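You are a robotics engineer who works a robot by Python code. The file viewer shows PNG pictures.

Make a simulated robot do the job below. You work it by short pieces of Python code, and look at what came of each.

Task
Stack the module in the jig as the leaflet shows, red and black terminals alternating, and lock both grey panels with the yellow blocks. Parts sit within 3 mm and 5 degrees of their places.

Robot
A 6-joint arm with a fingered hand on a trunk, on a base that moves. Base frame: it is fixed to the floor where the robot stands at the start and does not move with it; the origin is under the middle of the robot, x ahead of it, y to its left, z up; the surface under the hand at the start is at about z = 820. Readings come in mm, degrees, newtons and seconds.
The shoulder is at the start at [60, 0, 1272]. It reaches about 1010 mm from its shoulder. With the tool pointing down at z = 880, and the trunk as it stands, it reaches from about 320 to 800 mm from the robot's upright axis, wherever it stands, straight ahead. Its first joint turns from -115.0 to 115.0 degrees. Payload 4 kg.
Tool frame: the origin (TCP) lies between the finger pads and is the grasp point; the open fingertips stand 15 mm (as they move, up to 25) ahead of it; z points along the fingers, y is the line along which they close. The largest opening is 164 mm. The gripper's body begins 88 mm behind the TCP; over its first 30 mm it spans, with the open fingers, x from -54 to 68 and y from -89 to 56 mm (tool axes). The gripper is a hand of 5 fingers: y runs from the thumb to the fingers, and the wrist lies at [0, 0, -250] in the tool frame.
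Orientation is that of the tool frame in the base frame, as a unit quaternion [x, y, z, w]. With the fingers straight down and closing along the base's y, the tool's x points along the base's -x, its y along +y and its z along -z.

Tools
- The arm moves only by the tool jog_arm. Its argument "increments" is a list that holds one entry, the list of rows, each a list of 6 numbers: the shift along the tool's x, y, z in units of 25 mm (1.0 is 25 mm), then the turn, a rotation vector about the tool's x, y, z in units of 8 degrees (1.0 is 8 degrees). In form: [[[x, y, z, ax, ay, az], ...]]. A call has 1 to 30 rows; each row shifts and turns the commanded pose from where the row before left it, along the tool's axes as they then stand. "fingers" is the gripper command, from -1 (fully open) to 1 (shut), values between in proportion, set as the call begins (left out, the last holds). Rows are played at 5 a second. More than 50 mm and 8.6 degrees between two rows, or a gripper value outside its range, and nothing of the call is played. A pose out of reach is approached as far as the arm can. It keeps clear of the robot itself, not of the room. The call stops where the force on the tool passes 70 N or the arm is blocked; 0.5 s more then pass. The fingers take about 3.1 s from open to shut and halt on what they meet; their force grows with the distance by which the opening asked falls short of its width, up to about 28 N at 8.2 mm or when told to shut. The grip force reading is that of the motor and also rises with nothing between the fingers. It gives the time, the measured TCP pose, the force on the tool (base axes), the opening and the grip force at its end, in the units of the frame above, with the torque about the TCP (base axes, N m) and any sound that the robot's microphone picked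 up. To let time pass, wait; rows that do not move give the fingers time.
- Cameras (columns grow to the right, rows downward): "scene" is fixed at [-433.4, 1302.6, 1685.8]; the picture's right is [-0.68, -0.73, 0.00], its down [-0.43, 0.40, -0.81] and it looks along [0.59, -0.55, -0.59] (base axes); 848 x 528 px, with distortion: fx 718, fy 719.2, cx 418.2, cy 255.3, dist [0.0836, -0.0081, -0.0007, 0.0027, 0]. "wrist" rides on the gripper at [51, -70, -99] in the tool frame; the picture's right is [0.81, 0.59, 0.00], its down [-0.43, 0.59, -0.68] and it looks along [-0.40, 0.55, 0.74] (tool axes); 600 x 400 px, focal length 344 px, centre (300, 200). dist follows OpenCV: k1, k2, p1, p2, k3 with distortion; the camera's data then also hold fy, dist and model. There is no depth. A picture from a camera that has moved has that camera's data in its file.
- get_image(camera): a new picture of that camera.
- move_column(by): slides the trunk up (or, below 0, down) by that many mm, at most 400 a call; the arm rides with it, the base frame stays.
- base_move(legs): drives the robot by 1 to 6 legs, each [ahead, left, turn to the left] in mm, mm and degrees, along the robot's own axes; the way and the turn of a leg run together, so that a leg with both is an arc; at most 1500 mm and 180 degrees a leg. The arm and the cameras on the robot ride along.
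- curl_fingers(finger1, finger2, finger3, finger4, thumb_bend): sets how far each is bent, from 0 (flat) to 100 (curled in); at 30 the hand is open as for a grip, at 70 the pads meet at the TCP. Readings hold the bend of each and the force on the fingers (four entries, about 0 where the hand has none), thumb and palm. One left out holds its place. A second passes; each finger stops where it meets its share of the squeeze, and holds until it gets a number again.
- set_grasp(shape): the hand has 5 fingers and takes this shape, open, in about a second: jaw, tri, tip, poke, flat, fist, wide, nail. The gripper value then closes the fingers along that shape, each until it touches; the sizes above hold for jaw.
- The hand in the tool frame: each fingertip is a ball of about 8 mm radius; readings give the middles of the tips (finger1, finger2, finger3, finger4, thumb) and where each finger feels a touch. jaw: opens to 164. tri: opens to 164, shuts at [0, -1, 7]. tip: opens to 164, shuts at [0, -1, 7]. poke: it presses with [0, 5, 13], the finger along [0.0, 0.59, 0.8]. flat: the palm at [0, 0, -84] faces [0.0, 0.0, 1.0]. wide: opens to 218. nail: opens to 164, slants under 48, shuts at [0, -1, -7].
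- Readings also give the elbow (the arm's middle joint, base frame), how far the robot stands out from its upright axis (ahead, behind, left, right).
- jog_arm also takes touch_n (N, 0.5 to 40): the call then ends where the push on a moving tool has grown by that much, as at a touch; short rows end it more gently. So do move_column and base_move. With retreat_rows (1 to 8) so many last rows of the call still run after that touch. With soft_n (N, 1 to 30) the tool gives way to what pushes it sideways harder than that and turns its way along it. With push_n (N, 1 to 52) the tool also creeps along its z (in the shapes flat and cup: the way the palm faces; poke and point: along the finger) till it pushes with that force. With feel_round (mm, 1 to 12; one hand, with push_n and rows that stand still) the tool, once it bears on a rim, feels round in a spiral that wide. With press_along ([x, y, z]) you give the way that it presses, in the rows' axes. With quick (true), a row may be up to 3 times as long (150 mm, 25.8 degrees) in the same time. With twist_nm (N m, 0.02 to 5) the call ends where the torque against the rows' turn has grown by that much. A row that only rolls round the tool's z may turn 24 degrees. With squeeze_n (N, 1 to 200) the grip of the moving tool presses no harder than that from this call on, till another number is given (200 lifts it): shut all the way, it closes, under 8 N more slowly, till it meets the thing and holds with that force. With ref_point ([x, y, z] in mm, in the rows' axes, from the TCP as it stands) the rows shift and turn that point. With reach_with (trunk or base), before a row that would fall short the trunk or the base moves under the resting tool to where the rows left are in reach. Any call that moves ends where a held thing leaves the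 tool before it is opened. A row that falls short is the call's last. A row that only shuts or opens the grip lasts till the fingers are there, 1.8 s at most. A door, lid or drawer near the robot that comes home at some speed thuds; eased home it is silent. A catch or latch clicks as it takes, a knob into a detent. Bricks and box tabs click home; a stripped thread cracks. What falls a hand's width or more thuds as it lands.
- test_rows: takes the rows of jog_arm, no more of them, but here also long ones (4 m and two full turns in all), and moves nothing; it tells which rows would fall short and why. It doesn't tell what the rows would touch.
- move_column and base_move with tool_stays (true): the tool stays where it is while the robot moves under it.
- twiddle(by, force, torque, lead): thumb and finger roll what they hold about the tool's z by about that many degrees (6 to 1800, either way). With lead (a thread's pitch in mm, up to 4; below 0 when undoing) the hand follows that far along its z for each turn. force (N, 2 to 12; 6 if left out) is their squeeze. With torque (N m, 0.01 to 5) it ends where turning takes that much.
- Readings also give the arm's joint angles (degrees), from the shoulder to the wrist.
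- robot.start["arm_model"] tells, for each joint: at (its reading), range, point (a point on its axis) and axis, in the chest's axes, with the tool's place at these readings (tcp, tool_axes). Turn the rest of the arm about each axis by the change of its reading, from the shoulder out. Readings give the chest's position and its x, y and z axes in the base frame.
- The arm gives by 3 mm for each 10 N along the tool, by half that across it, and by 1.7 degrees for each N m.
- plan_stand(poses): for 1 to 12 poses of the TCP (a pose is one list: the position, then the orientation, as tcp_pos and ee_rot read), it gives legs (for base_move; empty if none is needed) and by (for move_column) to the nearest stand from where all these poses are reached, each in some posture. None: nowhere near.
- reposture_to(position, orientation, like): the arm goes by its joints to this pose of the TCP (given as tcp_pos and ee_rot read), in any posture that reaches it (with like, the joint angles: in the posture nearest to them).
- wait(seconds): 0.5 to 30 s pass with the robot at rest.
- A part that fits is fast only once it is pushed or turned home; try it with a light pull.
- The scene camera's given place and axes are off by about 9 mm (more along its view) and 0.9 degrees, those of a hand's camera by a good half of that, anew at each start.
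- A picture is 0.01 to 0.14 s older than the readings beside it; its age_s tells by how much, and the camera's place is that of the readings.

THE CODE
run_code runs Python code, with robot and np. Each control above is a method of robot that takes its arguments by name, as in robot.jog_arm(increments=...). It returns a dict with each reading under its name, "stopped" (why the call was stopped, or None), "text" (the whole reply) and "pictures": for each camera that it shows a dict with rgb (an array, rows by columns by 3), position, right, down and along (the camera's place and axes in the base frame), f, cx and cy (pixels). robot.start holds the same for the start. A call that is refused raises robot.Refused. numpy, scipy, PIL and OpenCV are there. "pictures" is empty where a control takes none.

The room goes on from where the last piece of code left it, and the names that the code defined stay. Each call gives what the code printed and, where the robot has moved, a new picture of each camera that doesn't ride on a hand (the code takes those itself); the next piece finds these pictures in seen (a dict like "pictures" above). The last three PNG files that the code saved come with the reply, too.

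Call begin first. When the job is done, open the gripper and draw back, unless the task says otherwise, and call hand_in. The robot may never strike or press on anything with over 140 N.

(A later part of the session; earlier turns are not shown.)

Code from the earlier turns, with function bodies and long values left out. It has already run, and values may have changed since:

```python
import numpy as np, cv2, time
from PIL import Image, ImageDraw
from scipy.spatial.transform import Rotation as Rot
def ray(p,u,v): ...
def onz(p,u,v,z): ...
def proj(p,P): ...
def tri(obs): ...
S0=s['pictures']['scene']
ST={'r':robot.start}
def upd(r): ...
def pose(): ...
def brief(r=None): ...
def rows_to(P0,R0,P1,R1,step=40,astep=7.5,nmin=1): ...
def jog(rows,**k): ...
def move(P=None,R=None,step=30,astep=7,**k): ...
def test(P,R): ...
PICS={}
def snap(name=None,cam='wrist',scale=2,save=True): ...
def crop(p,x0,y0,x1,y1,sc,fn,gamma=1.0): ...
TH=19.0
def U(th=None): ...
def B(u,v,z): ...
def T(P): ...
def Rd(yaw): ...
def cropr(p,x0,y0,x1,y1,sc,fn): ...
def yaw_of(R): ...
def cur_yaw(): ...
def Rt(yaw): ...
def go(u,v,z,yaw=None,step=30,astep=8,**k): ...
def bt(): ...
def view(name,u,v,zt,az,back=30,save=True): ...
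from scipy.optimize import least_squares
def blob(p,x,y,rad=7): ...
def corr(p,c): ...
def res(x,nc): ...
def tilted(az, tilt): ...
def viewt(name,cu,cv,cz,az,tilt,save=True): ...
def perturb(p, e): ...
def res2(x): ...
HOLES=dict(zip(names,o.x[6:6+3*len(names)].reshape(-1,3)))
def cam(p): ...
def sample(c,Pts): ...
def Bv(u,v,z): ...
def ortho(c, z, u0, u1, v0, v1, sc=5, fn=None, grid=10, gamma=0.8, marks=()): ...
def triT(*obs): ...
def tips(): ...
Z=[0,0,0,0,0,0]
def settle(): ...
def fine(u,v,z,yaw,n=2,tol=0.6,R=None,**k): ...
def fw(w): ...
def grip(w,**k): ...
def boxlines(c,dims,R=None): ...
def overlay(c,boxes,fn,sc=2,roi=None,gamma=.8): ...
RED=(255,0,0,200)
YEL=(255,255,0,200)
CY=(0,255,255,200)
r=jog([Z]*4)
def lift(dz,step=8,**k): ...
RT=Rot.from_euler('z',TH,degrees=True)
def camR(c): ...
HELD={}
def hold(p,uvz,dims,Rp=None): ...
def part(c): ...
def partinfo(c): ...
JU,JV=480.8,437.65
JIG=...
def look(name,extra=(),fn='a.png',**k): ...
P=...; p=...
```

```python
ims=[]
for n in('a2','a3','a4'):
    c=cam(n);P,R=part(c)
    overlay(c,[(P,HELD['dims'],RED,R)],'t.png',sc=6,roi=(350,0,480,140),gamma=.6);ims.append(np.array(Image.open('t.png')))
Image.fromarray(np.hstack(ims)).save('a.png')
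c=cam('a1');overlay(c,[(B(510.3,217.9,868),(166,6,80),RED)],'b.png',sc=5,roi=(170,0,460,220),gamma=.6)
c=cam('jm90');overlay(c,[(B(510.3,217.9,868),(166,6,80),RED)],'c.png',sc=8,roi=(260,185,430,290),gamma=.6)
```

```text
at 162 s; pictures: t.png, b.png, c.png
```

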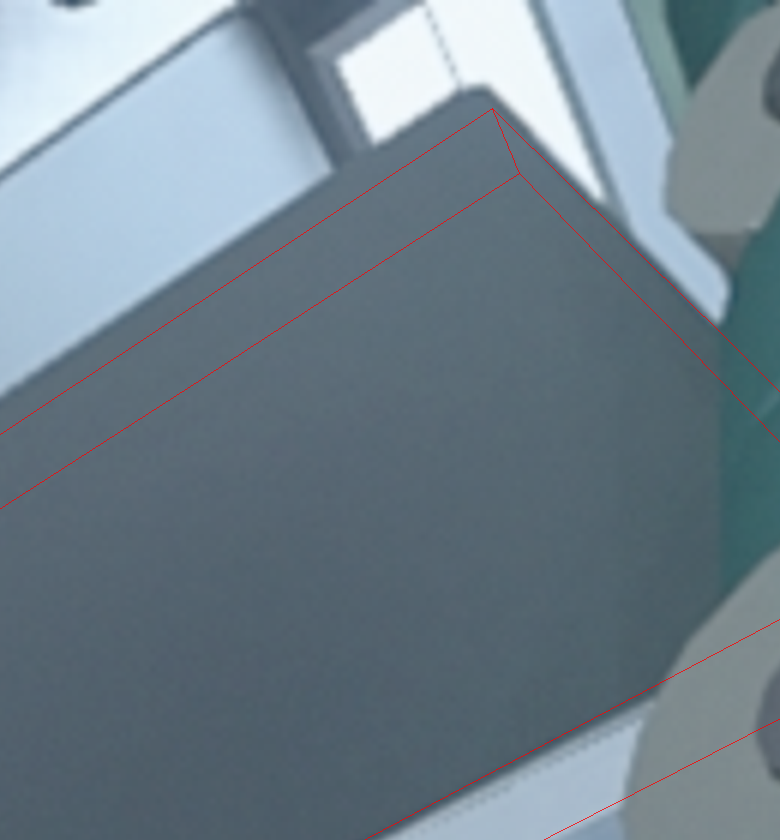

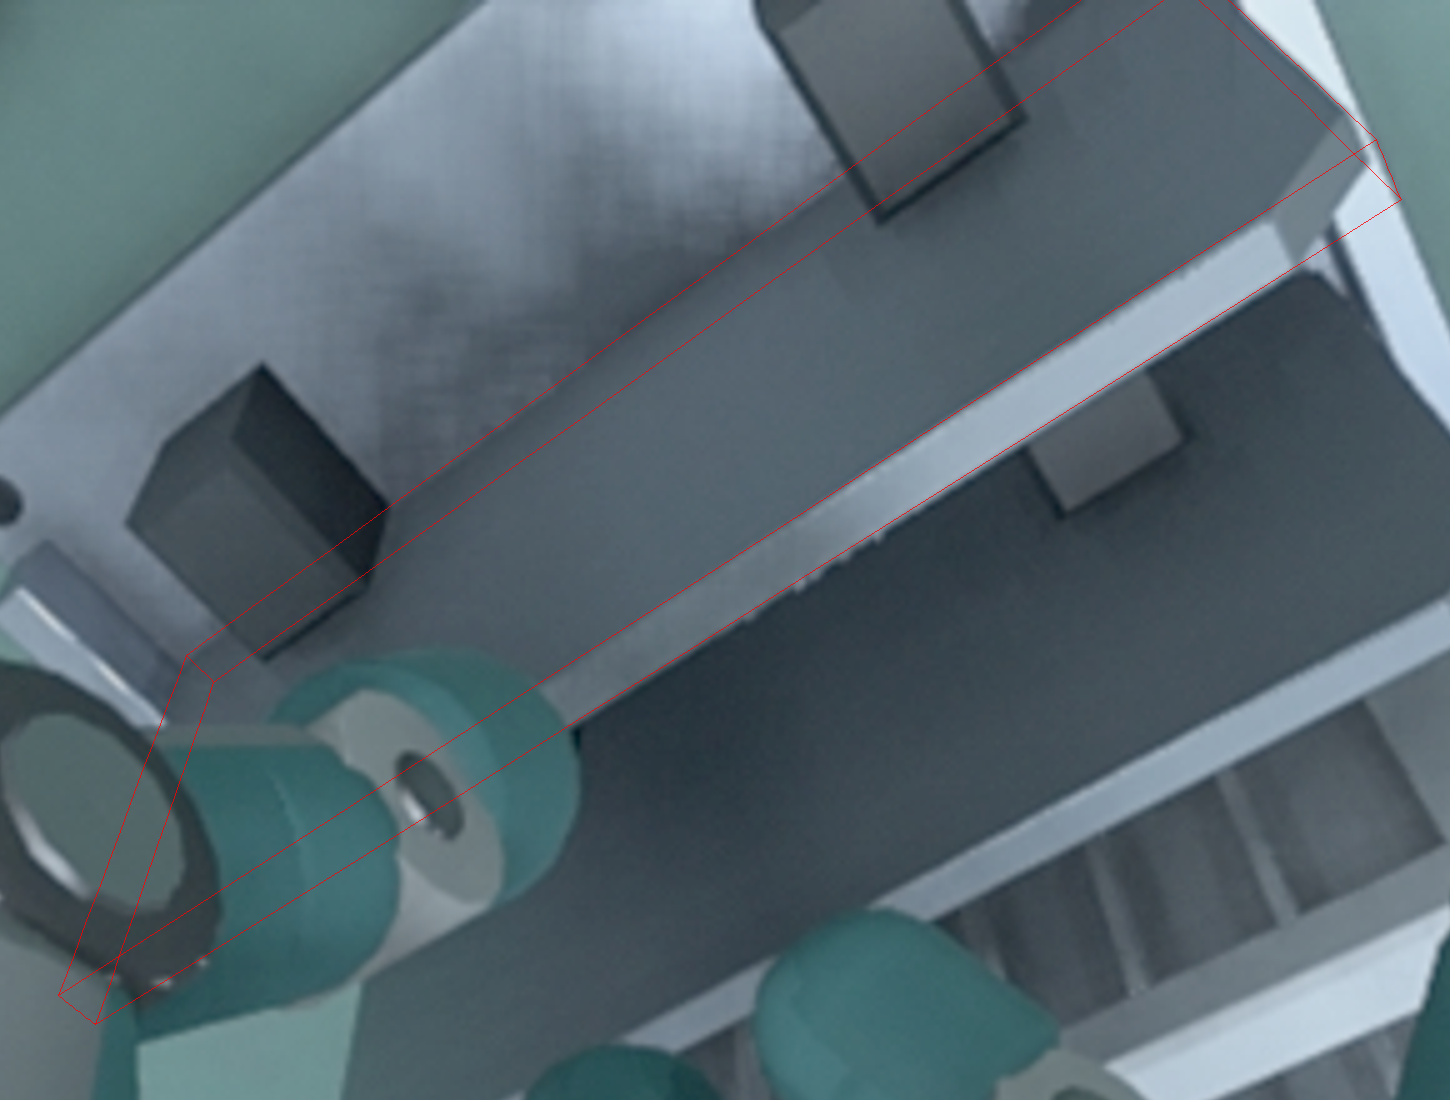

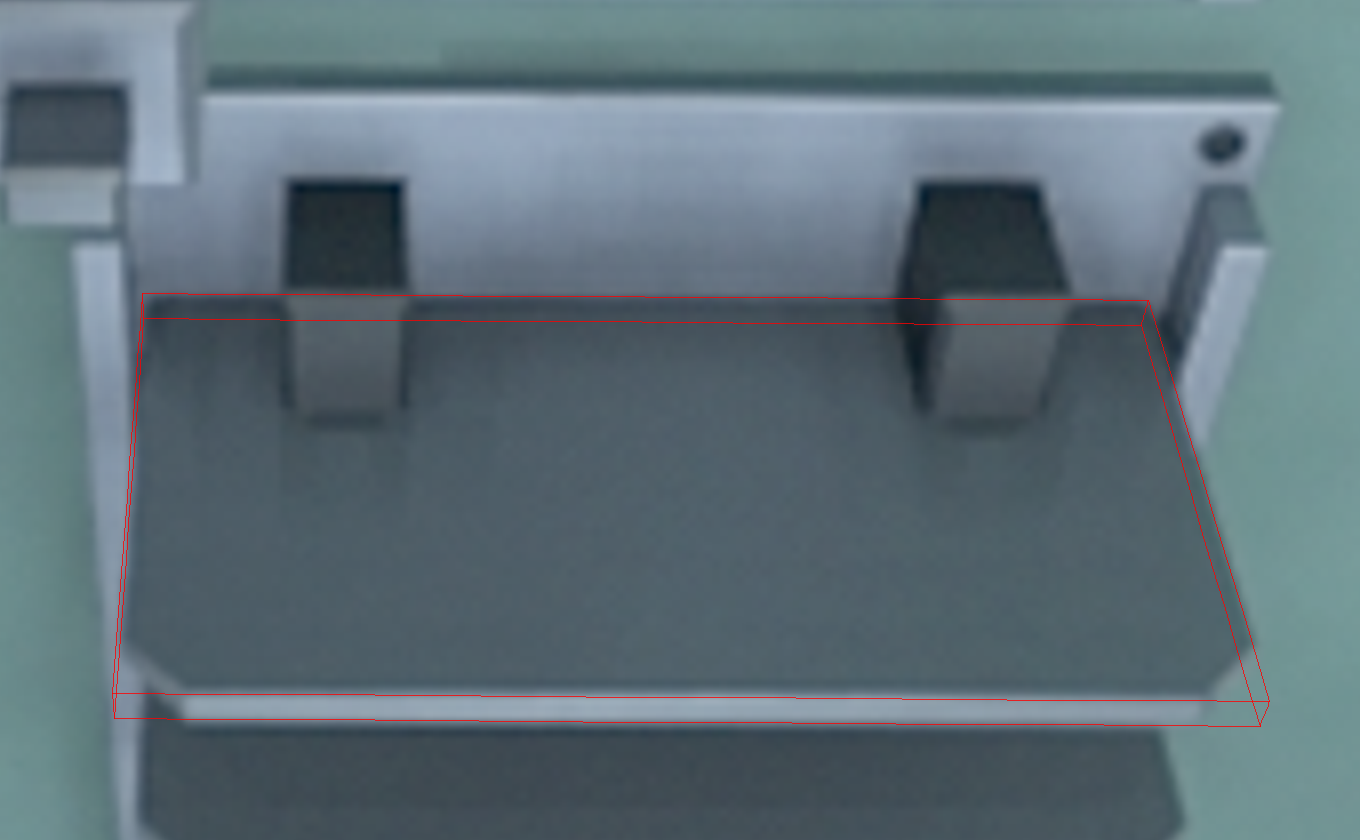

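```python
from scipy.ndimage import map_coordinates, gaussian_filter
SOB=dict(Lf=(340+203/5,120+875/5),Lm=(340+355/5,120+925/5),Rf=(340+461/5,120+590/5),Rm=(340+601/5,120+631/5),bLn=(340+585/5,120+1170/5),pLf=(340+432/5,120+552/5),pLn=(340+817/5,120+664/5))
SP=[(HOLES[k],blob(S0,*q,rad=4)) for k,q in SOB.items()]
SP+=[(B(583.09-204.6,310.6,834.5),blob(S0,340+874/5,120+757/5,4)),(B(437.4,25.7,946.2),np.array([340+1016/5,120+146/5])),(B(583.3,26.1,946.2),np.array([340+702/5,120+74/5])),(B(437.3,122.3,946.2),np.array([340+932/5,120+247/5])),(B(583.3,122,946.2),np.array([340+607/5,120+167/5])),(B(846.6,592.7,848.8),np.array([224,277.5]))]
def termblobs(p):
    im=p['rgb'].astype(int);m=((im[...,0]>170)&(im[...,0]-im[...,2]>60)&(im[...,1]>100)&(im[...,0]-im[...,1]>30)).astype(np.uint8)
    n,l,st,ce=cv2.connectedComponentsWithStats(m);return [c+.5 for c,s_ in zip(ce[1:],st[1:]) if s_[4]>12]
tb=termblobs(S0);print(tb)
for v in (662.3,722.4,782.7,843):
    X=B(448.2,v,931.3);q=proj(S0,X)[0];t=min(tb,key=lambda t:np.linalg.norm(t-q));SP.append((X,t))
o=least_squares(lambda c:np.r_[np.concatenate([proj(corr(S0,c),X)[0]-q for X,q in SP])/.3,c[:3]/10,c[3:]/1],np.zeros(6),loss='soft_l1')
SCAL=o.x;print(SCAL,(o.fun[:-6]*.3).reshape(-1,2).T)
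def scam(): return corr(snap(cam='scene'),SCAL)
def edgepts(c,A,Bp,rng,ok=None,n=40,pol=0):
    g=gaussian_filter(c['rgb'].astype(float),(.6,.6,0))
    L=np.linspace(A,Bp,n);q=proj(c,L);d=q[-1]-q[0];d/=np.linalg.norm(d);nr=np.array([-d[1],d[0]])
    ts=np.arange(-rng,rng+.01,.1);out=[]
    for qi in q:
        if not(4<qi[0]<c['rgb'].shape[1]-4 and 4<qi[1]<c['rgb'].shape[0]-4) or (ok is not None and not ok(qi)): continue
        pr=0
        for a in(-1,0,1):
            xy=qi+a*d+ts[:,None]*nr-.5
            pr=pr+np.stack([map_coordinates(g[...,k],[xy[:,1],xy[:,0]],order=3,prefilter=False) for k in range(3)],1)/3
        gr=np.linalg.norm(np.gradient(pr,axis=0),axis=1)*10
        i=gr.argmax()
        if gr[i]>3 and 0<i<len(ts)-1: out.append(qi+ts[i]*nr)
    return out
def linedist(c,A,Bp,pts):
    q=proj(c,np.linspace(A,Bp,2));d=q[1]-q[0];d/=np.linalg.norm(d);return (np.array(pts)-q[0])@np.array([-d[1],d[0]])
def fitheld(c,edges,grip,sig=(1,.7,1,3,2,2),update=True,fn='a.png',extra=()):
    # edges: (cam, A,B (part frame), rng, ok); grip: pivot in part frame
    P0,Rp=part(c);grip=np.array(grip,float)
    def pz(x):
        R=Rp*Rot.from_rotvec(np.radians(x[3:]));return P0+Rp.apply(grip+x[:3])-R.apply(grip),R
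    x=np.zeros(6)
    for it in range(2):
        P,R=pz(x)
        pts=[edgepts(cc,P+R.apply(A),P+R.apply(Bp),rng if it==0 else min(rng,2.),ok) for cc,A,Bp,rng,ok in edges]
        def f(x):
            P,R=pz(x)
            return np.concatenate([linedist(cc,P+R.apply(A),P+R.apply(Bp),pt)/.5 for (cc,A,Bp,_,_),pt in zip(edges,pts) if len(pt)]+[2*x/np.array(sig)])
        o=least_squares(f,x,loss='soft_l1');o=least_squares(f,o.x,loss='cauchy');x=o.x
    P,R=pz(x);print('fit',x,'n',[len(p) for p in pts],'med',np.median(np.abs(o.fun[:-6]))*.5)
    if update: Rc=camR(c);HELD.update(t=Rc.inv().apply(P-c['position']),R=Rc.inv()*R)
    overlay(c,[(P,HELD['dims'],RED,R)]+JIG+list(extra),fn)
    I=Image.open(fn);d=ImageDraw.Draw(I)
    for (cc,*_),pt in zip(edges,pts):
        if cc is c:
            for q in pt: d.ellipse([q[0]*2-1.5,q[1]*2-1.5,q[0]*2+1.5,q[1]*2+1.5],fill=(255,255,0))
    I.save(fn);print('part bottom',*partinfo(c))
def sview(c,fn='b.png',extra=(),sc=7,sca=None):
    sca=sca or scam();P,R=part(c);q=proj(sca,P)[0].astype(int)
    overlay(sca,[(P,HELD['dims'],RED,R)]+JIG+list(extra),fn,sc=sc,roi=(q[0]-85,q[1]-55,q[0]+85,q[1]+75))
c=cam('a4')
def okp(q): return 308<q[0]<450 or 224<q[0]<238
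def panel_edges(c):
    return [(c,[-80,3,-40],[80,3,-40],8,lambda q:235<q[0]<425),(c,[-72,3,40],[72,3,40],3,okp),(c,[-72,-3,40],[72,-3,40],3,okp),(c,[83,3,-37],[83,3,28],5,lambda q:q[0]<466)]
fitheld(c,panel_edges(c),[0,0,30]);sview(c)
```

```text
[array([389.12, 333.93]), array([368.74, 358.5 ]), array([346.33, 385.4 ]), array([321.68, 415.  ])]
[ 4.55  0.5  24.16 -0.04 -0.61  0.39] [[-0.1  -0.05 -0.21 -0.05  0.14 -0.14 -0.11 -0.07  0.19 -0.21  0.25  0.05  0.29  0.15 -0.04 -0.07  0.05]
 [ 0.18  0.21 -0.15 -0.19  0.67 -0.13 -0.22  0.   -0.12  0.42 -0.07  0.5  -0.13 -0.52 -0.22  0.05  0.17]]
fit [ 0.11  0.03  0.14  2.67  0.16 -0.15] n [28, 18, 19, 26] med 0.08752920310188685
part bottom [480.62 517.37 922.93] [ 2.8   0.44 -0.2 ]
at 162 s; pictures: a.png, b.png
```

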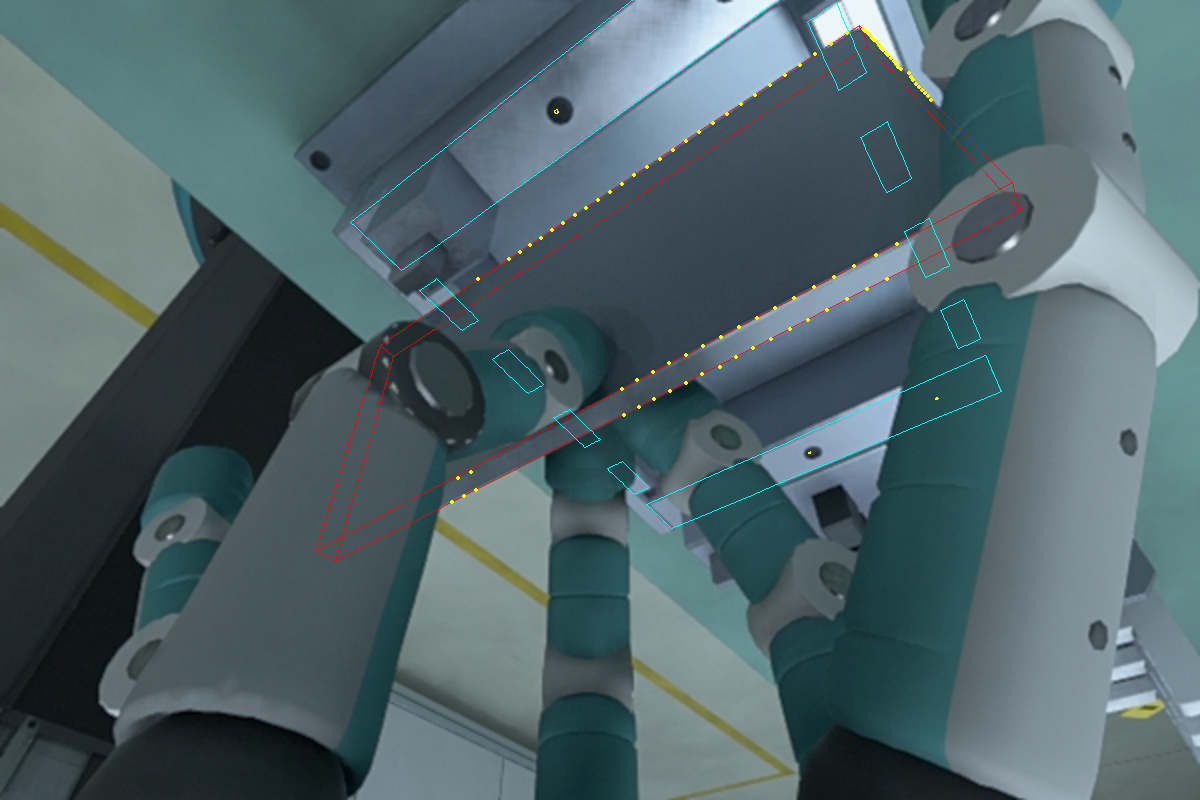

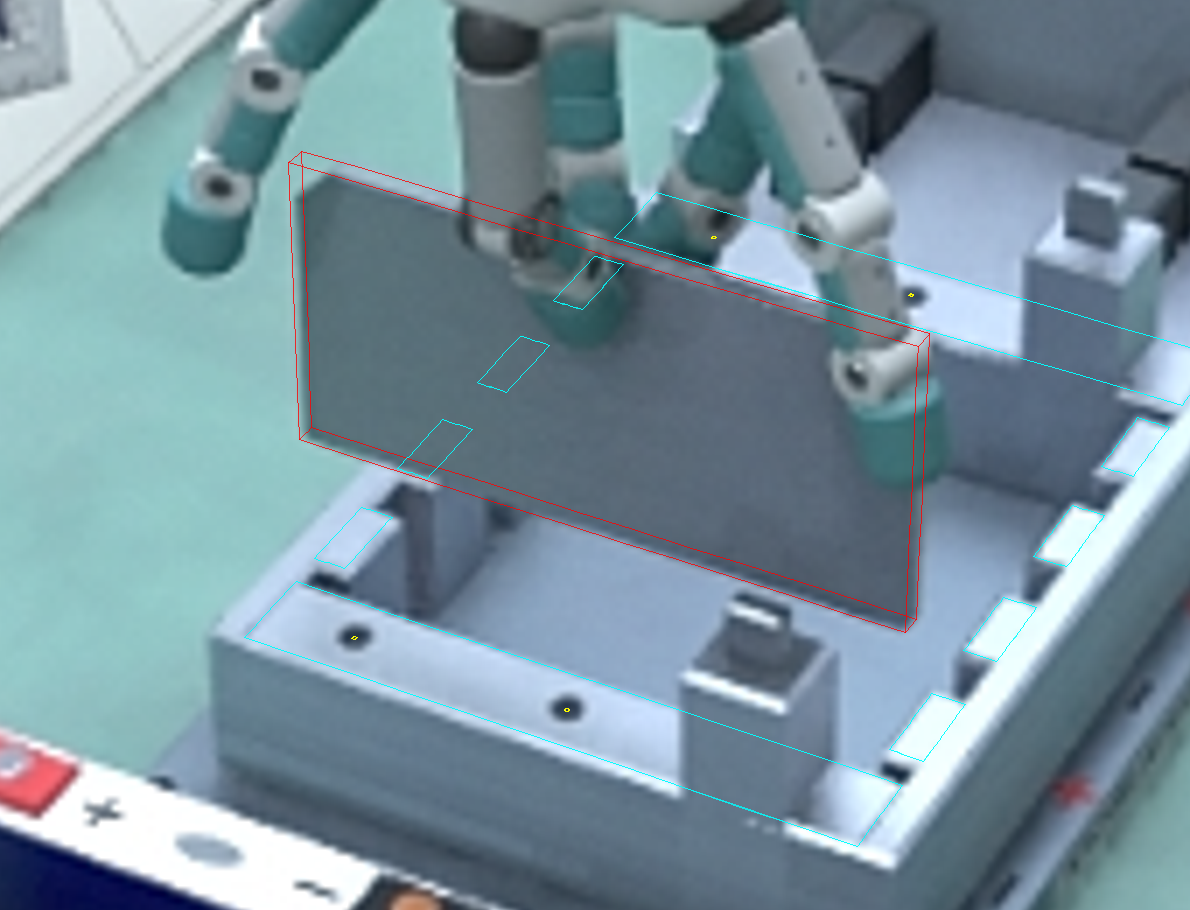

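```python
HOLES['bRn']=B(378.5,310.6,834.5);HOLES['bLf']=B(583.1,564.8,834.5)
def blob2(p,x,y,rad):
    g=p['rgb'].astype(float).mean(2);xi,yi=int(x),int(y)
    if not(rad<xi<599-rad and rad<yi<399-rad): return None
    w=g[yi-rad:yi+rad+1,xi-rad:xi+rad+1];big=cv2.resize(w,None,fx=6,fy=6,interpolation=cv2.INTER_CUBIC)
    c=(int((y-yi+rad)*6),int((x-xi+rad)*6))
    lo=big[c[0]-6:c[0]+6,c[1]-6:c[1]+6].mean();hi=np.percentile(w,70)
    if hi-lo<20: return None
    n,lab=cv2.connectedComponents((big<(lo+hi)/2).astype(np.uint8));l=lab[c]
    if l==0: return None
    yy,xx=np.nonzero(lab==l)
    if yy.min()==0 or xx.min()==0 or yy.max()==big.shape[0]-1 or xx.max()==big.shape[1]-1: return None
    return np.array([xi-rad+(xx.mean()+.5)/6,yi-rad+(yy.mean()+.5)/6])
def refine(c,keys=('Lf','Lm','Rf','Rm'),verbose=True):
    ds=[];ws=[]
    for k in keys:
        X=HOLES[k];dist=(X-c['position'])@c['along']
        if dist<50: continue
        q=proj(c,X)[0];b=blob2(c,*q,int(4.3*344/dist*1.25+4))
        if b is None: continue
        d=X-onz(c,*b,X[2])
        if np.linalg.norm(d)<3: ds.append(d);ws.append(1/dist**2)
        if verbose: print('  hole',k,T(d))
    if not ds: return c
    q=dict(c);q['position']=c['position']+np.average(ds,0,ws)*(.85 if len(ds)>1 else .7);return q
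def wcam(name='cur',ref=True,verbose=False):
    c=cam(snap(name,save=False));return refine(c,verbose=verbose) if ref else c
def delta(c,u,v,zb,rot=True,yaw=0):
    P,R=part(c);bot=P+R.apply([0,0,-HELD['dims'][2]/2])
    Rg=RT*Rot.from_euler('z',yaw,degrees=True)
    if (Rg.inv()*R).apply([1,0,0])[0]<0: Rg=Rg*Rot.from_euler('z',180,degrees=True)
    D=Rg*R.inv() if rot else Rot.identity()
    Pt,Rt_=pose();return Pt,Rt_,B(u,v,zb)+D.apply(Pt-bot),D*Rt_
def servo(u,v,zb,n=3,tol=.45,rot=True,step=8,yaw=0,**k):
    for i in range(n+1):
        c=wcam();b,a=partinfo(c);print(' servo',b,a)
        if (np.abs(b-[u,v,zb])<[tol,tol,1.2]).all() and (np.abs(a-[0,0,yaw]).max()<.35 or not rot) or i==n: return c
        r=jog(rows_to(*delta(c,u,v,zb,rot,yaw),step=step,astep=1.5)+[Z],**k)
        if r['stopped']: print('STOPPED',r['stopped']);settle();return wcam()
        settle()
servo(JU,515.5,920,n=1,touch_n=3)
servo(JU,516,895,n=1,touch_n=3);bt()
c=servo(JU,517.5,884,touch_n=3);bt()
refine(cam('cur'));fitheld(c,panel_edges(c),[0,0,30]);sview(c)
```

```text
servo [479.64 517.78 922.93] [ 2.8   0.44 -0.2 ]
 servo [480.83 514.96 920.7 ] [-0.42 -0.06 -0.2 ]
 servo [480.83 514.97 920.7 ] [-0.42 -0.06 -0.2 ]
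 servo [481.54 518.28 896.01] [ 0.1  -0.07  0.28]
t 164.8 stop None uvz [479.97 517.   973.  ] yaw -179.53 tilt [ 0.27 -2.6 ] Fuvz [ 0.1  -0.2  -2.02] Tq [-0.02 -0.03 -0.01] w 4.2 gf 20.0 ff [0.1, 15.4, 15.3, 0.1, 18.3, 0.1] 
 servo [481.54 518.28 896.01] [ 0.1  -0.07  0.28]
 servo [480.19 516.84 882.02] [ 0.07  0.01 -0.26]
 servo [480.71 517.14 884.32] [0.05 0.1  0.28]
t 167.3 stop None uvz [479.12 517.61 961.3 ] yaw -179.42 tilt [ 0.14 -2.69] Fuvz [-0.12 -0.26 -1.69] Tq [-0.02 -0.02  0.01] w 4.3 gf 20.0 ff [0.0, 15.2, 15.0, 0.0, 18.6, 0.0] 
  hole Lm [-0.46  0.26  0.  ]
  hole Rm [-0.56  0.23  0.  ]
fit [-0.07 -0.02 -0.03 -0.21 -0.11  0.47] n [30, 18, 17, 24] med 0.11115897241246725
part bottom [480.78 516.86 884.29] [-0.16 -0.01  0.75]
at 167 s; pictures: scene, a.png, b.png
```

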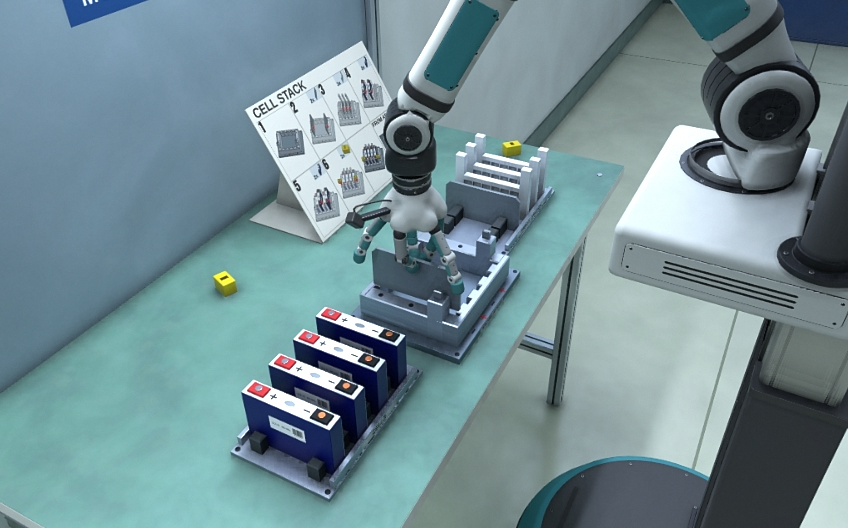

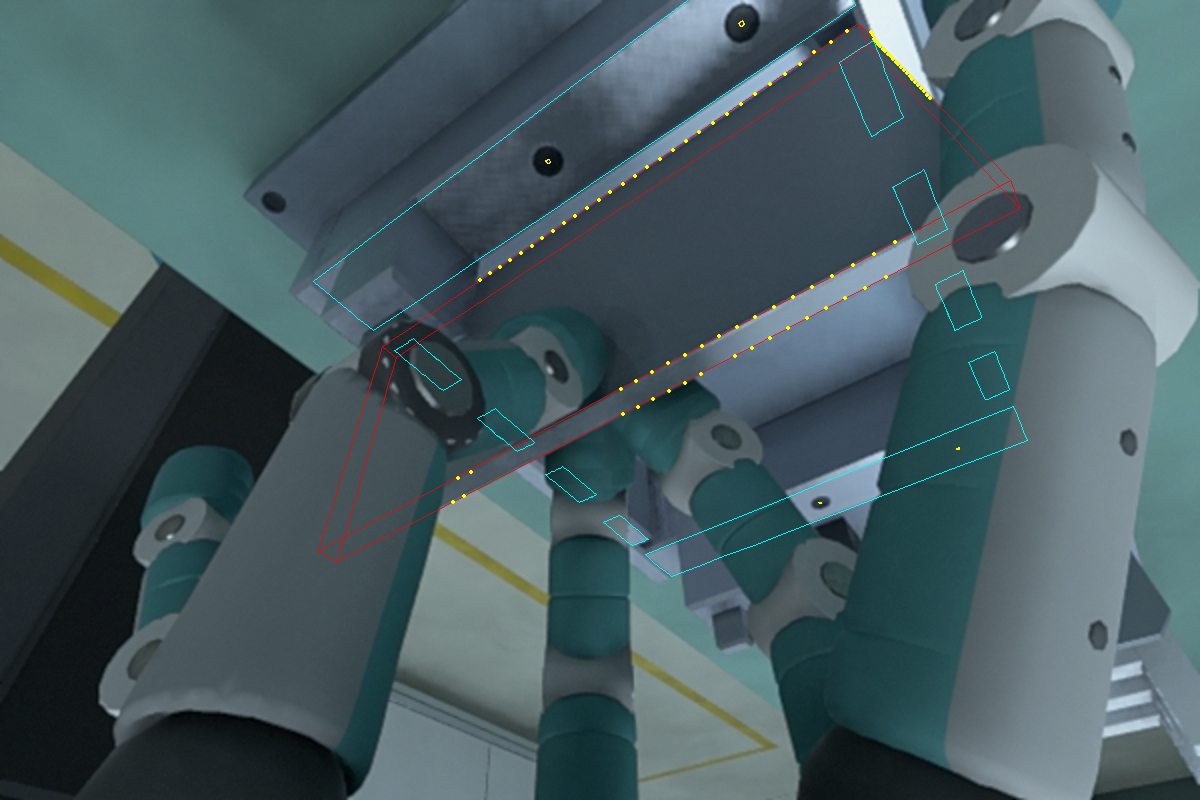

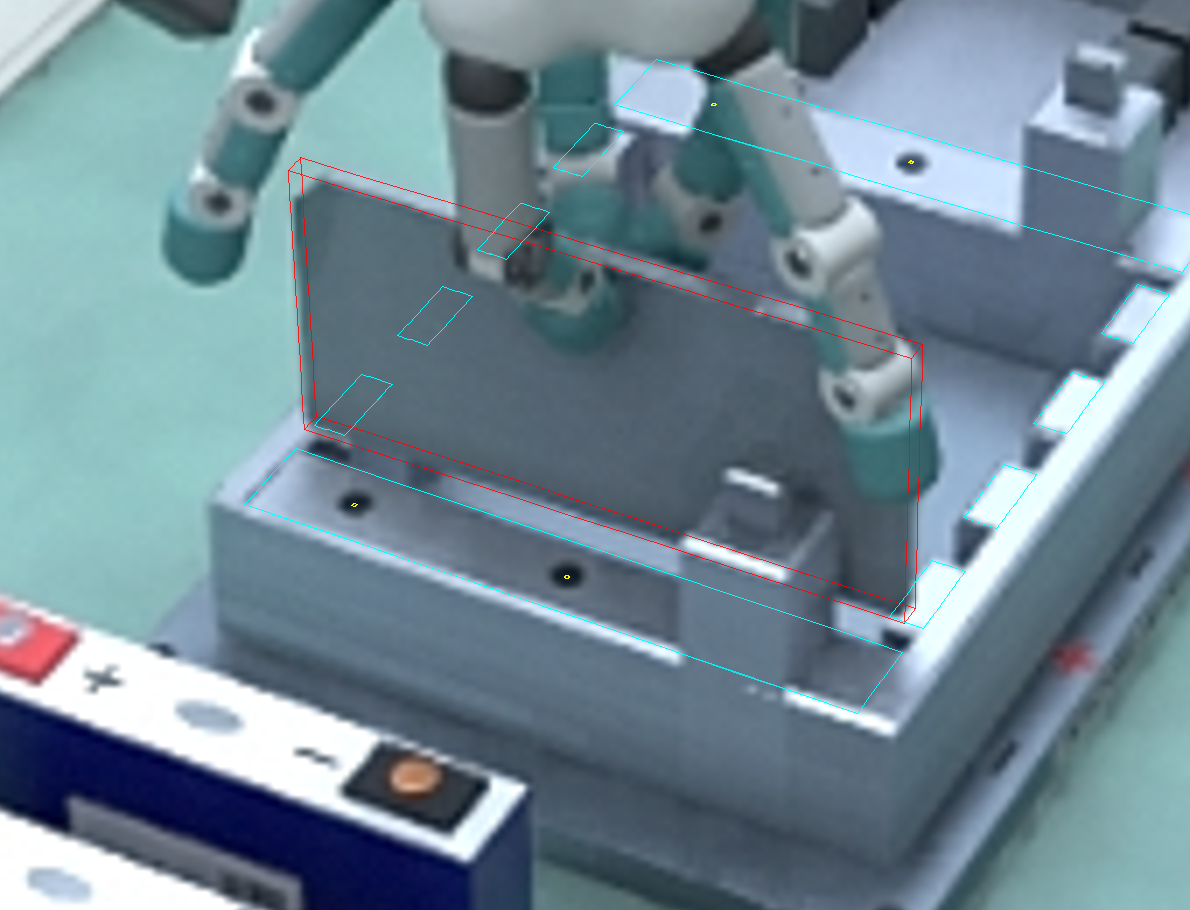

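```python
c=servo(JU,517.3,883,n=2,touch_n=3)
lift(-14,step=2,touch_n=4);bt();settle();c=wcam();print(partinfo(c))
if not ST['r']['stopped'] and partinfo(c)[0][2]<873:
    zb=partinfo(c)[0][2]
    lift(-(zb-838),step=4,touch_n=5);bt();settle();bt()
c=wcam();fitheld(c,panel_edges(c)[1:],[0,0,30],update=False);sview(c)
```

```text
servo [480.78 516.86 884.29] [-0.16 -0.01  0.75]
 servo [480.91 516.43 882.98] [-0.25  0.06 -0.17]
 servo [481.23 517.85 883.39] [ 0.3  -0.25 -0.1 ]
t 171.3 stop None uvz [480.83 517.34 944.7 ] yaw -180.36 tilt [ 0.2  -2.24] Fuvz [-0.22 -0.35 -2.6 ] Tq [ 0.01  0.01 -0.01] w 4.2 gf 19.7 ff [0.1, 15.4, 15.1, 0.0, 18.6, 0.0] 
(array([480.8 , 517.57, 868.02]), array([ 0.25, -0.18, -0.11]))
t 173.9 stop None uvz [480.07 517.92 916.3 ] yaw -180.36 tilt [ 0.2  -2.24] Fuvz [-0.69  0.13 -1.6 ] Tq [-0.   -0.01 -0.01] w 4.2 gf 20.1 ff [0.1, 15.5, 15.3, 0.0, 18.5, 0.0] 
t 174.4 stop None uvz [480.42 518.01 916.8 ] yaw -180.36 tilt [ 0.2  -2.24] Fuvz [-0.34  0.05 -2.52] Tq [0.01 0.01 0.05] w 4.2 gf 20.0 ff [0.1, 15.7, 15.4, 0.0, 18.4, 0.1] 
fit [-0.09  0.03 -0.07  0.51 -0.57  0.95] n [18, 18, 16] med 0.20358535423737947
part bottom [481.36 517.81 839.69] [ 0.3  -0.13 -0.09]
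at 174 s; pictures: scene, a.png, b.png
```

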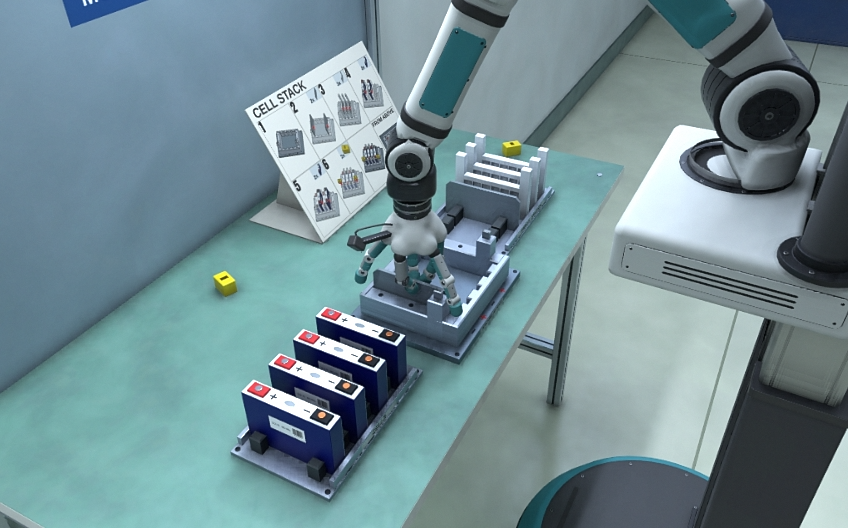

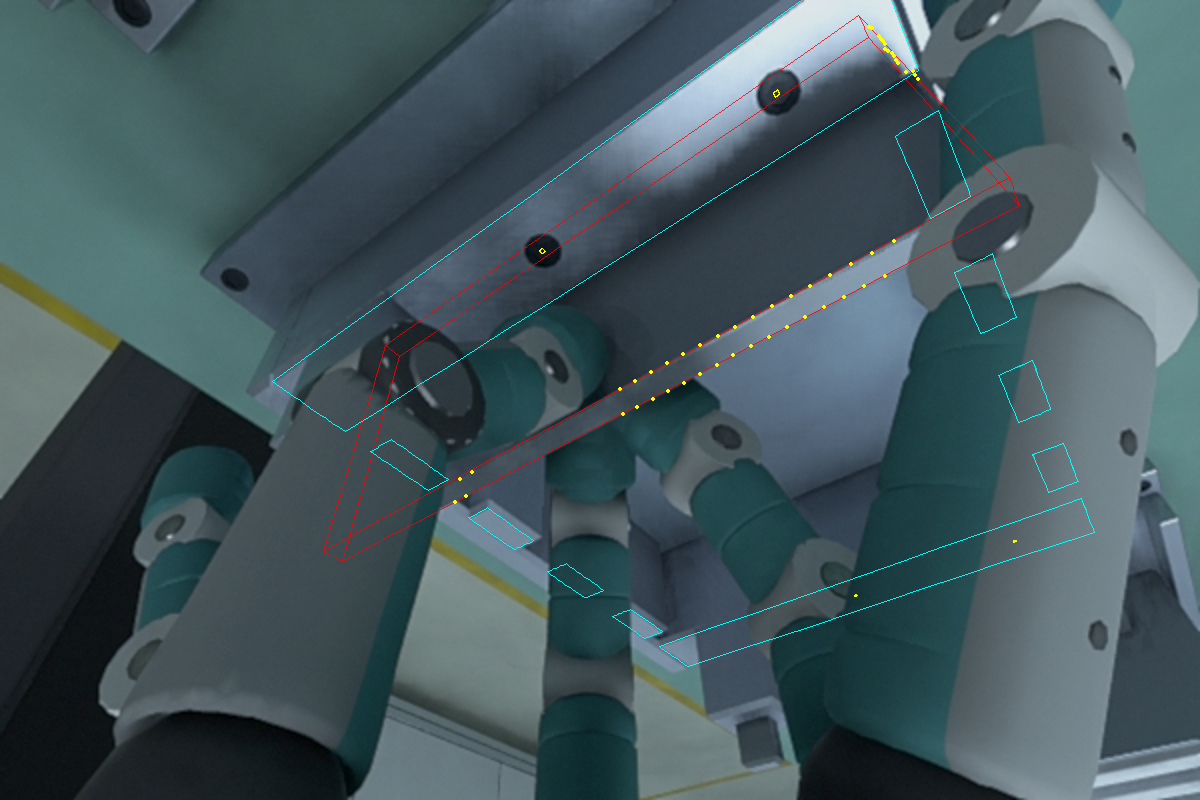

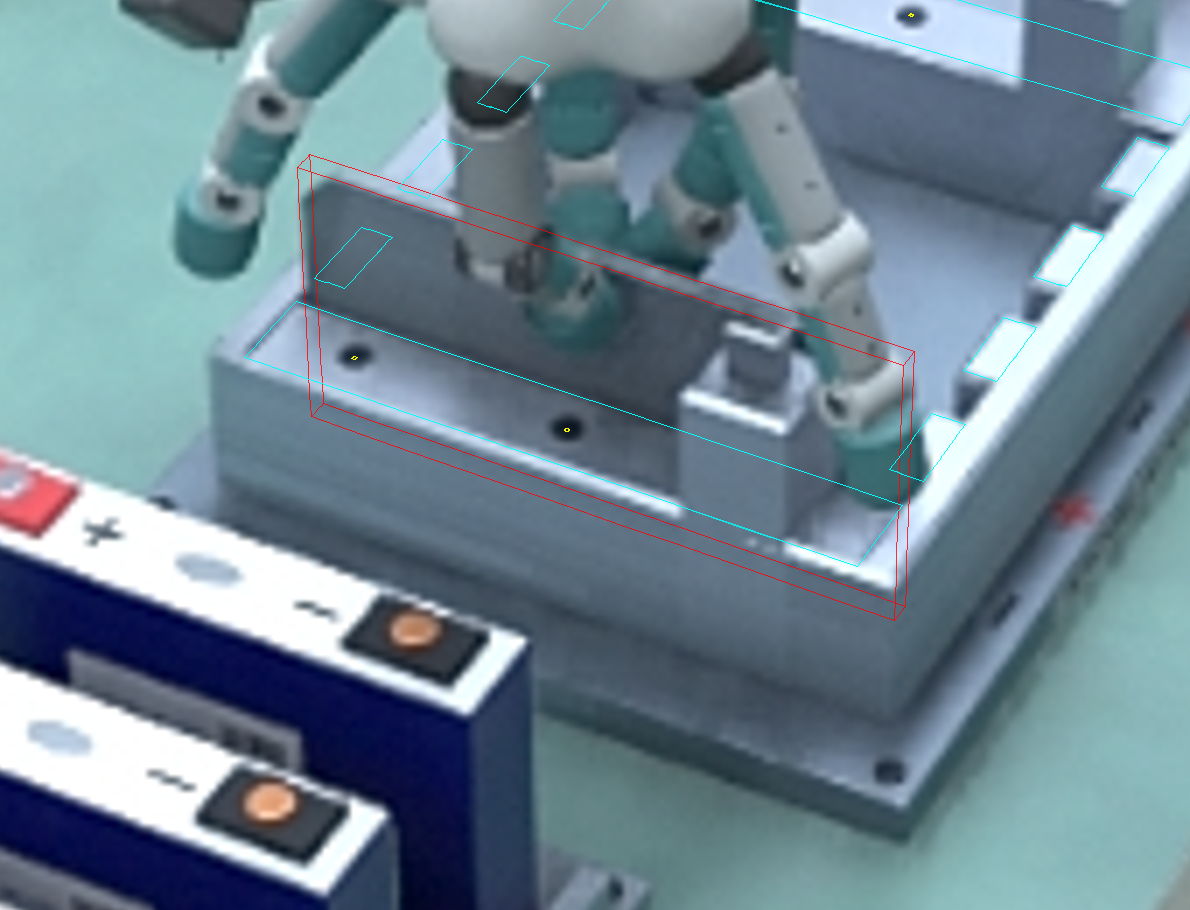

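```python
r=lift(-10,step=1.5,touch_n=4);bt();settle();bt();c=wcam();print(partinfo(c))
if r['stopped']:
    grip(22);bt();tips()
    lift(20,step=5,touch_n=4);lift(70,step=15);settle();bt();tips()
    c=wcam();overlay(c,[(B(JU,517.6,874.3),(166,6,80),RED)]+JIG,'a.png')
```

```text
t 176.3 stop stopped in row 7: the force on the tool changed by as much as was asked; the commanded pose now lies on the row's line, as far along as the tool got uvz [480.61 517.63 911.3 ] yaw -180.36 tilt [ 0.2  -2.24] Fuvz [-0.16 -0.47  0.7 ] Tq [-0.02  0.04  0.03] w 3.9 gf 19.7 ff [0.0, 15.6, 15.9, 0.1, 18.4, 0.0] 
t 176.8 stop None uvz [480.61 517.63 911.3 ] yaw -180.36 tilt [ 0.2  -2.24] Fuvz [-0.56 -1.15 -0.04] Tq [0.   0.03 0.01] w 3.9 gf 19.8 ff [0.1, 15.5, 15.8, 0.0, 18.3, 0.1] 
(array([481.17, 518.04, 833.15]), array([ 0.3 , -0.18, -0.21]))
t 179.3 stop None uvz [481.07 516.84 909.7 ] yaw -180.36 tilt [ 0.2  -2.24] Fuvz [-0.01  0.   -0.14] Tq [-0.01  0.03 -0.02] w 21.6 gf 0.0 ff [0.1, 0.0, 0.0, 0.1, 0.1, 0.0] 
tri w 21.6 bend [0.0, 65.0, 65.0, 0.0, 64.0] tips [[110.2, -35.7, -9.1], [11.1, 14.9, 7.0], [-11.3, 15.3, 7.7], [-112.5, -37.4, -11.2], [-0.3, -18.9, 5.9]]
t 182.6 stop None uvz [481.16 518.61 999.7 ] yaw -180.36 tilt [ 0.2  -2.24] Fuvz [ 0.24  0.12 -0.17] Tq [ 0.01 -0.01  0.01] w 21.6 gf 0.1 ff [0.1, 0.0, 0.0, 0.1, 0.1, 0.0] 
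tri w 21.6 bend [0.0, 65.0, 65.0, 0.0, 64.0] tips [[110.2, -35.7, -9.1], [11.1, 14.9, 7.0], [-11.3, 15.3, 7.7], [-112.5, -37.4, -11.2], [-0.3, -18.9, 5.9]]
at 183 s; pictures: scene, a.png
```

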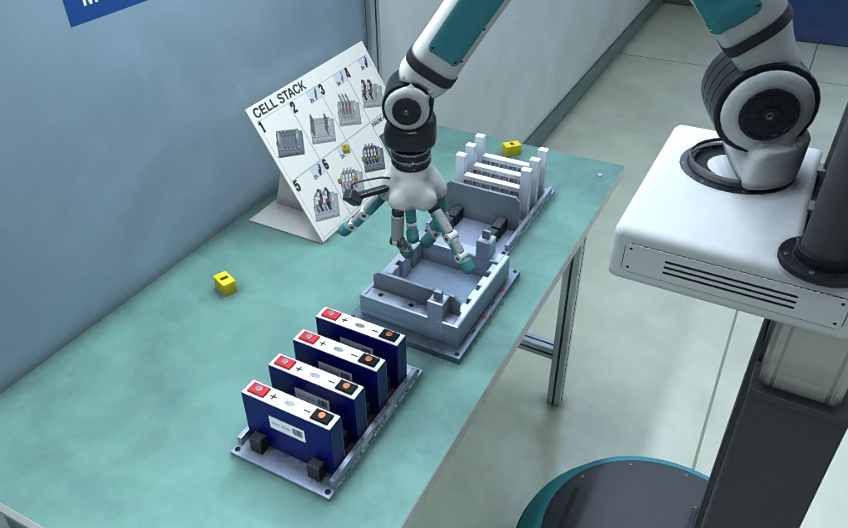

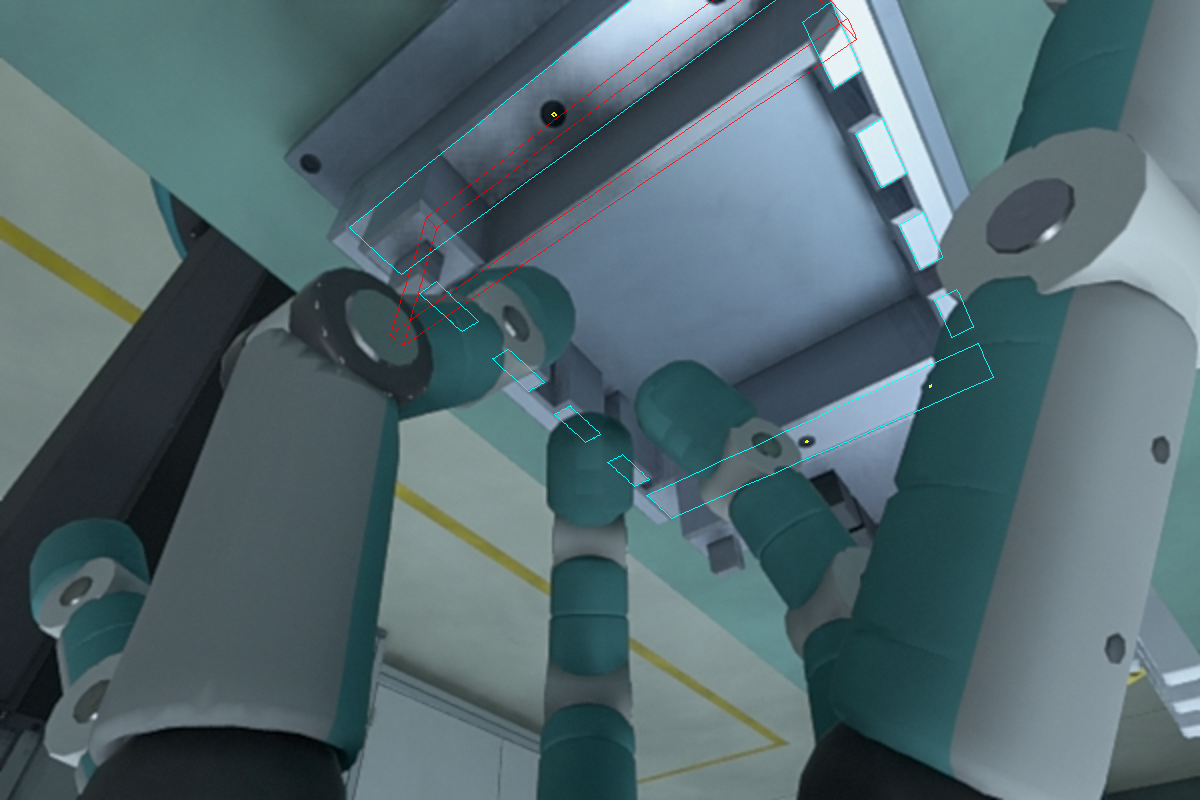

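```python
go(500,300,1040,-180);settle()
for f in (0.9,0.96,1.0):
    jog([Z],fingers=f);jog([Z]*4);print(f,ST['r']['gripper_force']);tips()
upd(robot.curl_fingers(finger1=0,finger4=0));tips();print(ST['r']['gripper_force'],ST['r']['finger forces'])
upd(robot.curl_fingers(finger2=60,finger3=60,thumb_bend=60));tips()
upd(robot.curl_fingers(finger1=100,finger4=100));settle();upd(robot.wait(seconds=2));tips();print(ST['r']['finger forces'])
snap('cf',scale=1.5)
```

```text
0.9 0.1
tri w 8.2 bend [0.0, 68.0, 68.0, 0.0, 68.0] tips [[111.1, -35.8, -9.9], [8.0, 9.4, 6.7], [-6.9, 9.7, 6.3], [-112.6, -36.8, -11.1], [-0.2, -12.5, 6.6]]
0.96 0.0
tri w 2.7 bend [0.0, 69.0, 69.0, 0.0, 69.0] tips [[111.1, -35.8, -9.9], [7.3, 7.9, 7.2], [-6.8, 7.6, 6.6], [-112.7, -36.8, -10.5], [0.0, -8.9, 6.3]]
1.0 20.0
tri w 0.0 bend [19.0, 68.0, 68.0, 25.0, 70.0] tips [[96.9, -31.6, 2.4], [6.5, 3.8, 10.5], [-5.8, 3.6, 10.0], [-91.0, -29.7, 3.7], [0.0, -5.1, 6.2]]
fingers w 96.1 bend [11.0, 67.0, 67.0, 4.0, 70.0] tips [[106.6, -34.5, -5.6], [6.5, 3.8, 10.5], [-5.8, 3.6, 10.0], [-110.3, -36.3, -9.4], [-0.1, -2.8, 6.4]]
0.1 [0.0, 0.0, 0.1, 0.0, 0.0, 0.1]
fingers w 91.9 bend [11.0, 60.0, 60.0, 2.0, 61.0] tips [[106.6, -34.5, -5.6], [13.1, 18.7, 14.3], [-13.0, 17.9, 13.6], [-110.2, -35.9, -11.7], [0.2, -28.3, 6.8]]
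fingers w 15.6 bend [73.0, 60.0, 60.0, 75.0, 60.0] tips [[2.6, 1.3, 1.5], [16.8, 23.7, 7.0], [-17.1, 22.3, 6.9], [-7.5, -1.1, -5.7], [-0.4, -28.1, 6.2]]
[0.0, 0.1, 0.1, 0.0, 0.0, 0.0]
at 198 s; pictures: scene, cf.png
```

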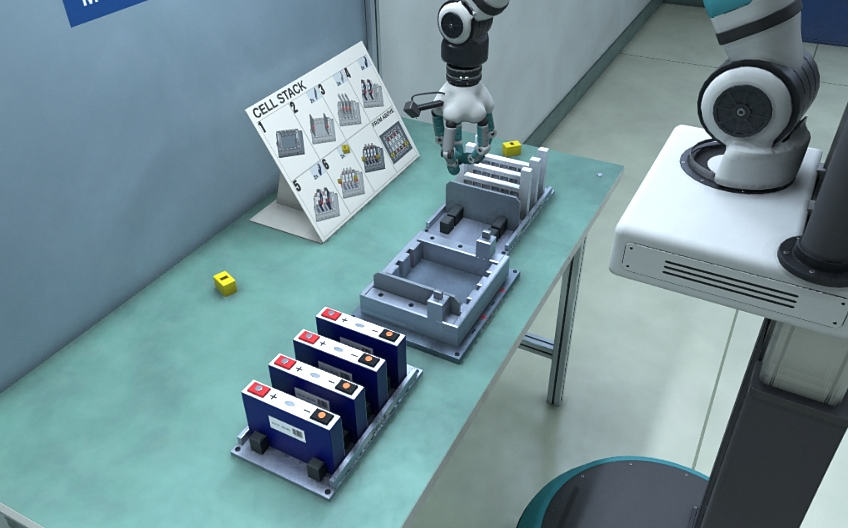

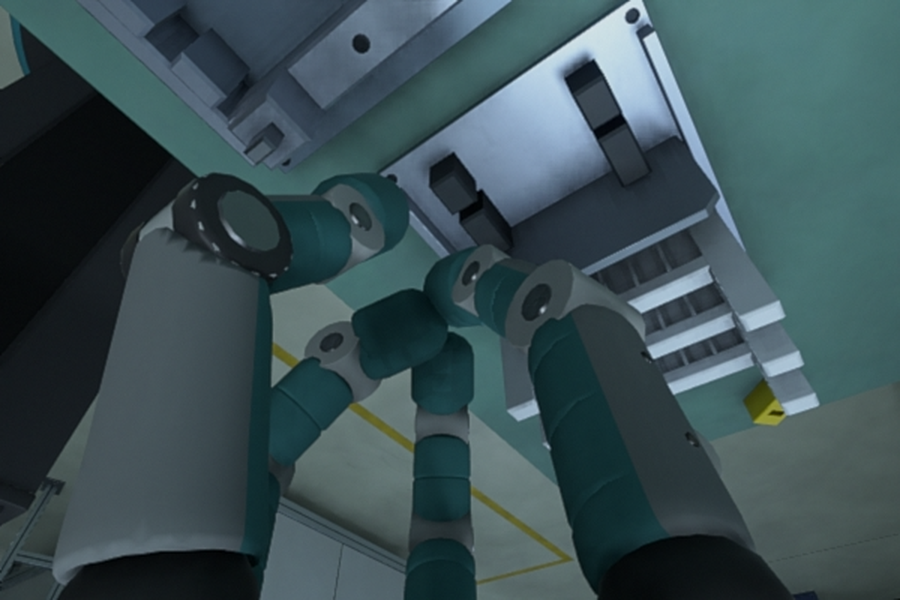

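```python
upd(robot.curl_fingers(finger1=30,finger4=30,finger2=50,finger3=50,thumb_bend=50))
upd(robot.set_grasp(shape='tri'));grip(24);tips()
go(510.3,171.5,1000,-180);settle();fine(510.3,171.5,950,-180);bt()
r=go(510.3,171.5,905,-180,step=8,touch_n=4);settle();fine(510.3,171.5,905,-180);bt()
if not r['stopped']:
    jog([Z],fingers=1,squeeze_n=20);r=jog([Z]*4);bt();tips()
    snap('b2',save=False);hold('b2',(510.3,171.9,868),(166,6,80))
    lift(35,step=6);lift(95,step=15);settle();bt()
    c=wcam(ref=False);fitheld(c,panel_edges(c),[0,0,30])
```

```text
tri w 24.3 bend [0.0, 64.0, 64.0, 0.0, 64.0] tips [[113.1, -37.5, -11.1], [11.7, 16.0, 6.7], [-12.4, 16.0, 5.7], [-113.6, -37.2, -10.7], [-0.2, -19.9, 6.8]]
t 210.6 stop None uvz [510.46 171.56 949.3 ] yaw -180.36 tilt [ 0.19 -0.26] Fuvz [-0.13  0.17 -0.05] Tq [ 0.    0.   -0.05] w 24.5 gf 0.1 ff [0.1, 0.0, 0.0, 0.0, 0.0, 0.0] 
t 215.4 stop None uvz [511.13 171.33 905.8 ] yaw -180.36 tilt [-0.04 -0.23] Fuvz [-0.3   0.01 -0.12] Tq [ 0.02  0.02 -0.01] w 24.5 gf 0.0 ff [0.0, 0.0, 0.0, 0.0, 0.0, 0.1] 
t 218.0 stop None uvz [511.09 171.23 905.3 ] yaw -180.36 tilt [-0.02 -0.11] Fuvz [ 0.23 -0.06 -0.07] Tq [-0.04 -0.03  0.  ] w 1.1 gf 19.9 ff [0.1, 16.3, 13.2, 0.0, 19.6, 0.1] 
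tri w 1.1 bend [24.0, 69.0, 69.0, 26.0, 70.0] tips [[93.1, -29.4, 3.5], [4.9, 7.0, 7.1], [-5.3, 8.0, 6.5], [-89.5, -29.0, 4.9], [0.3, -9.0, 6.7]]
t 222.1 stop None uvz [ 511.78  170.15 1036.3 ] yaw -180.36 tilt [-0.04 -0.23] Fuvz [-0.34  0.09 -1.92] Tq [-0.01  0.03  0.  ] w 1.3 gf 19.9 ff [0.0, 18.2, 12.8, 0.0, 19.2, 0.0] 
fit [ 0.56 -0.88  0.35 -0.08  0.79  0.06] n [25, 17, 18, 31] med 0.07686906498760698
part bottom [509.75 171.29 959.31] [-0.06  0.77 -0.01]
at 222 s; pictures: scene, a.png
```

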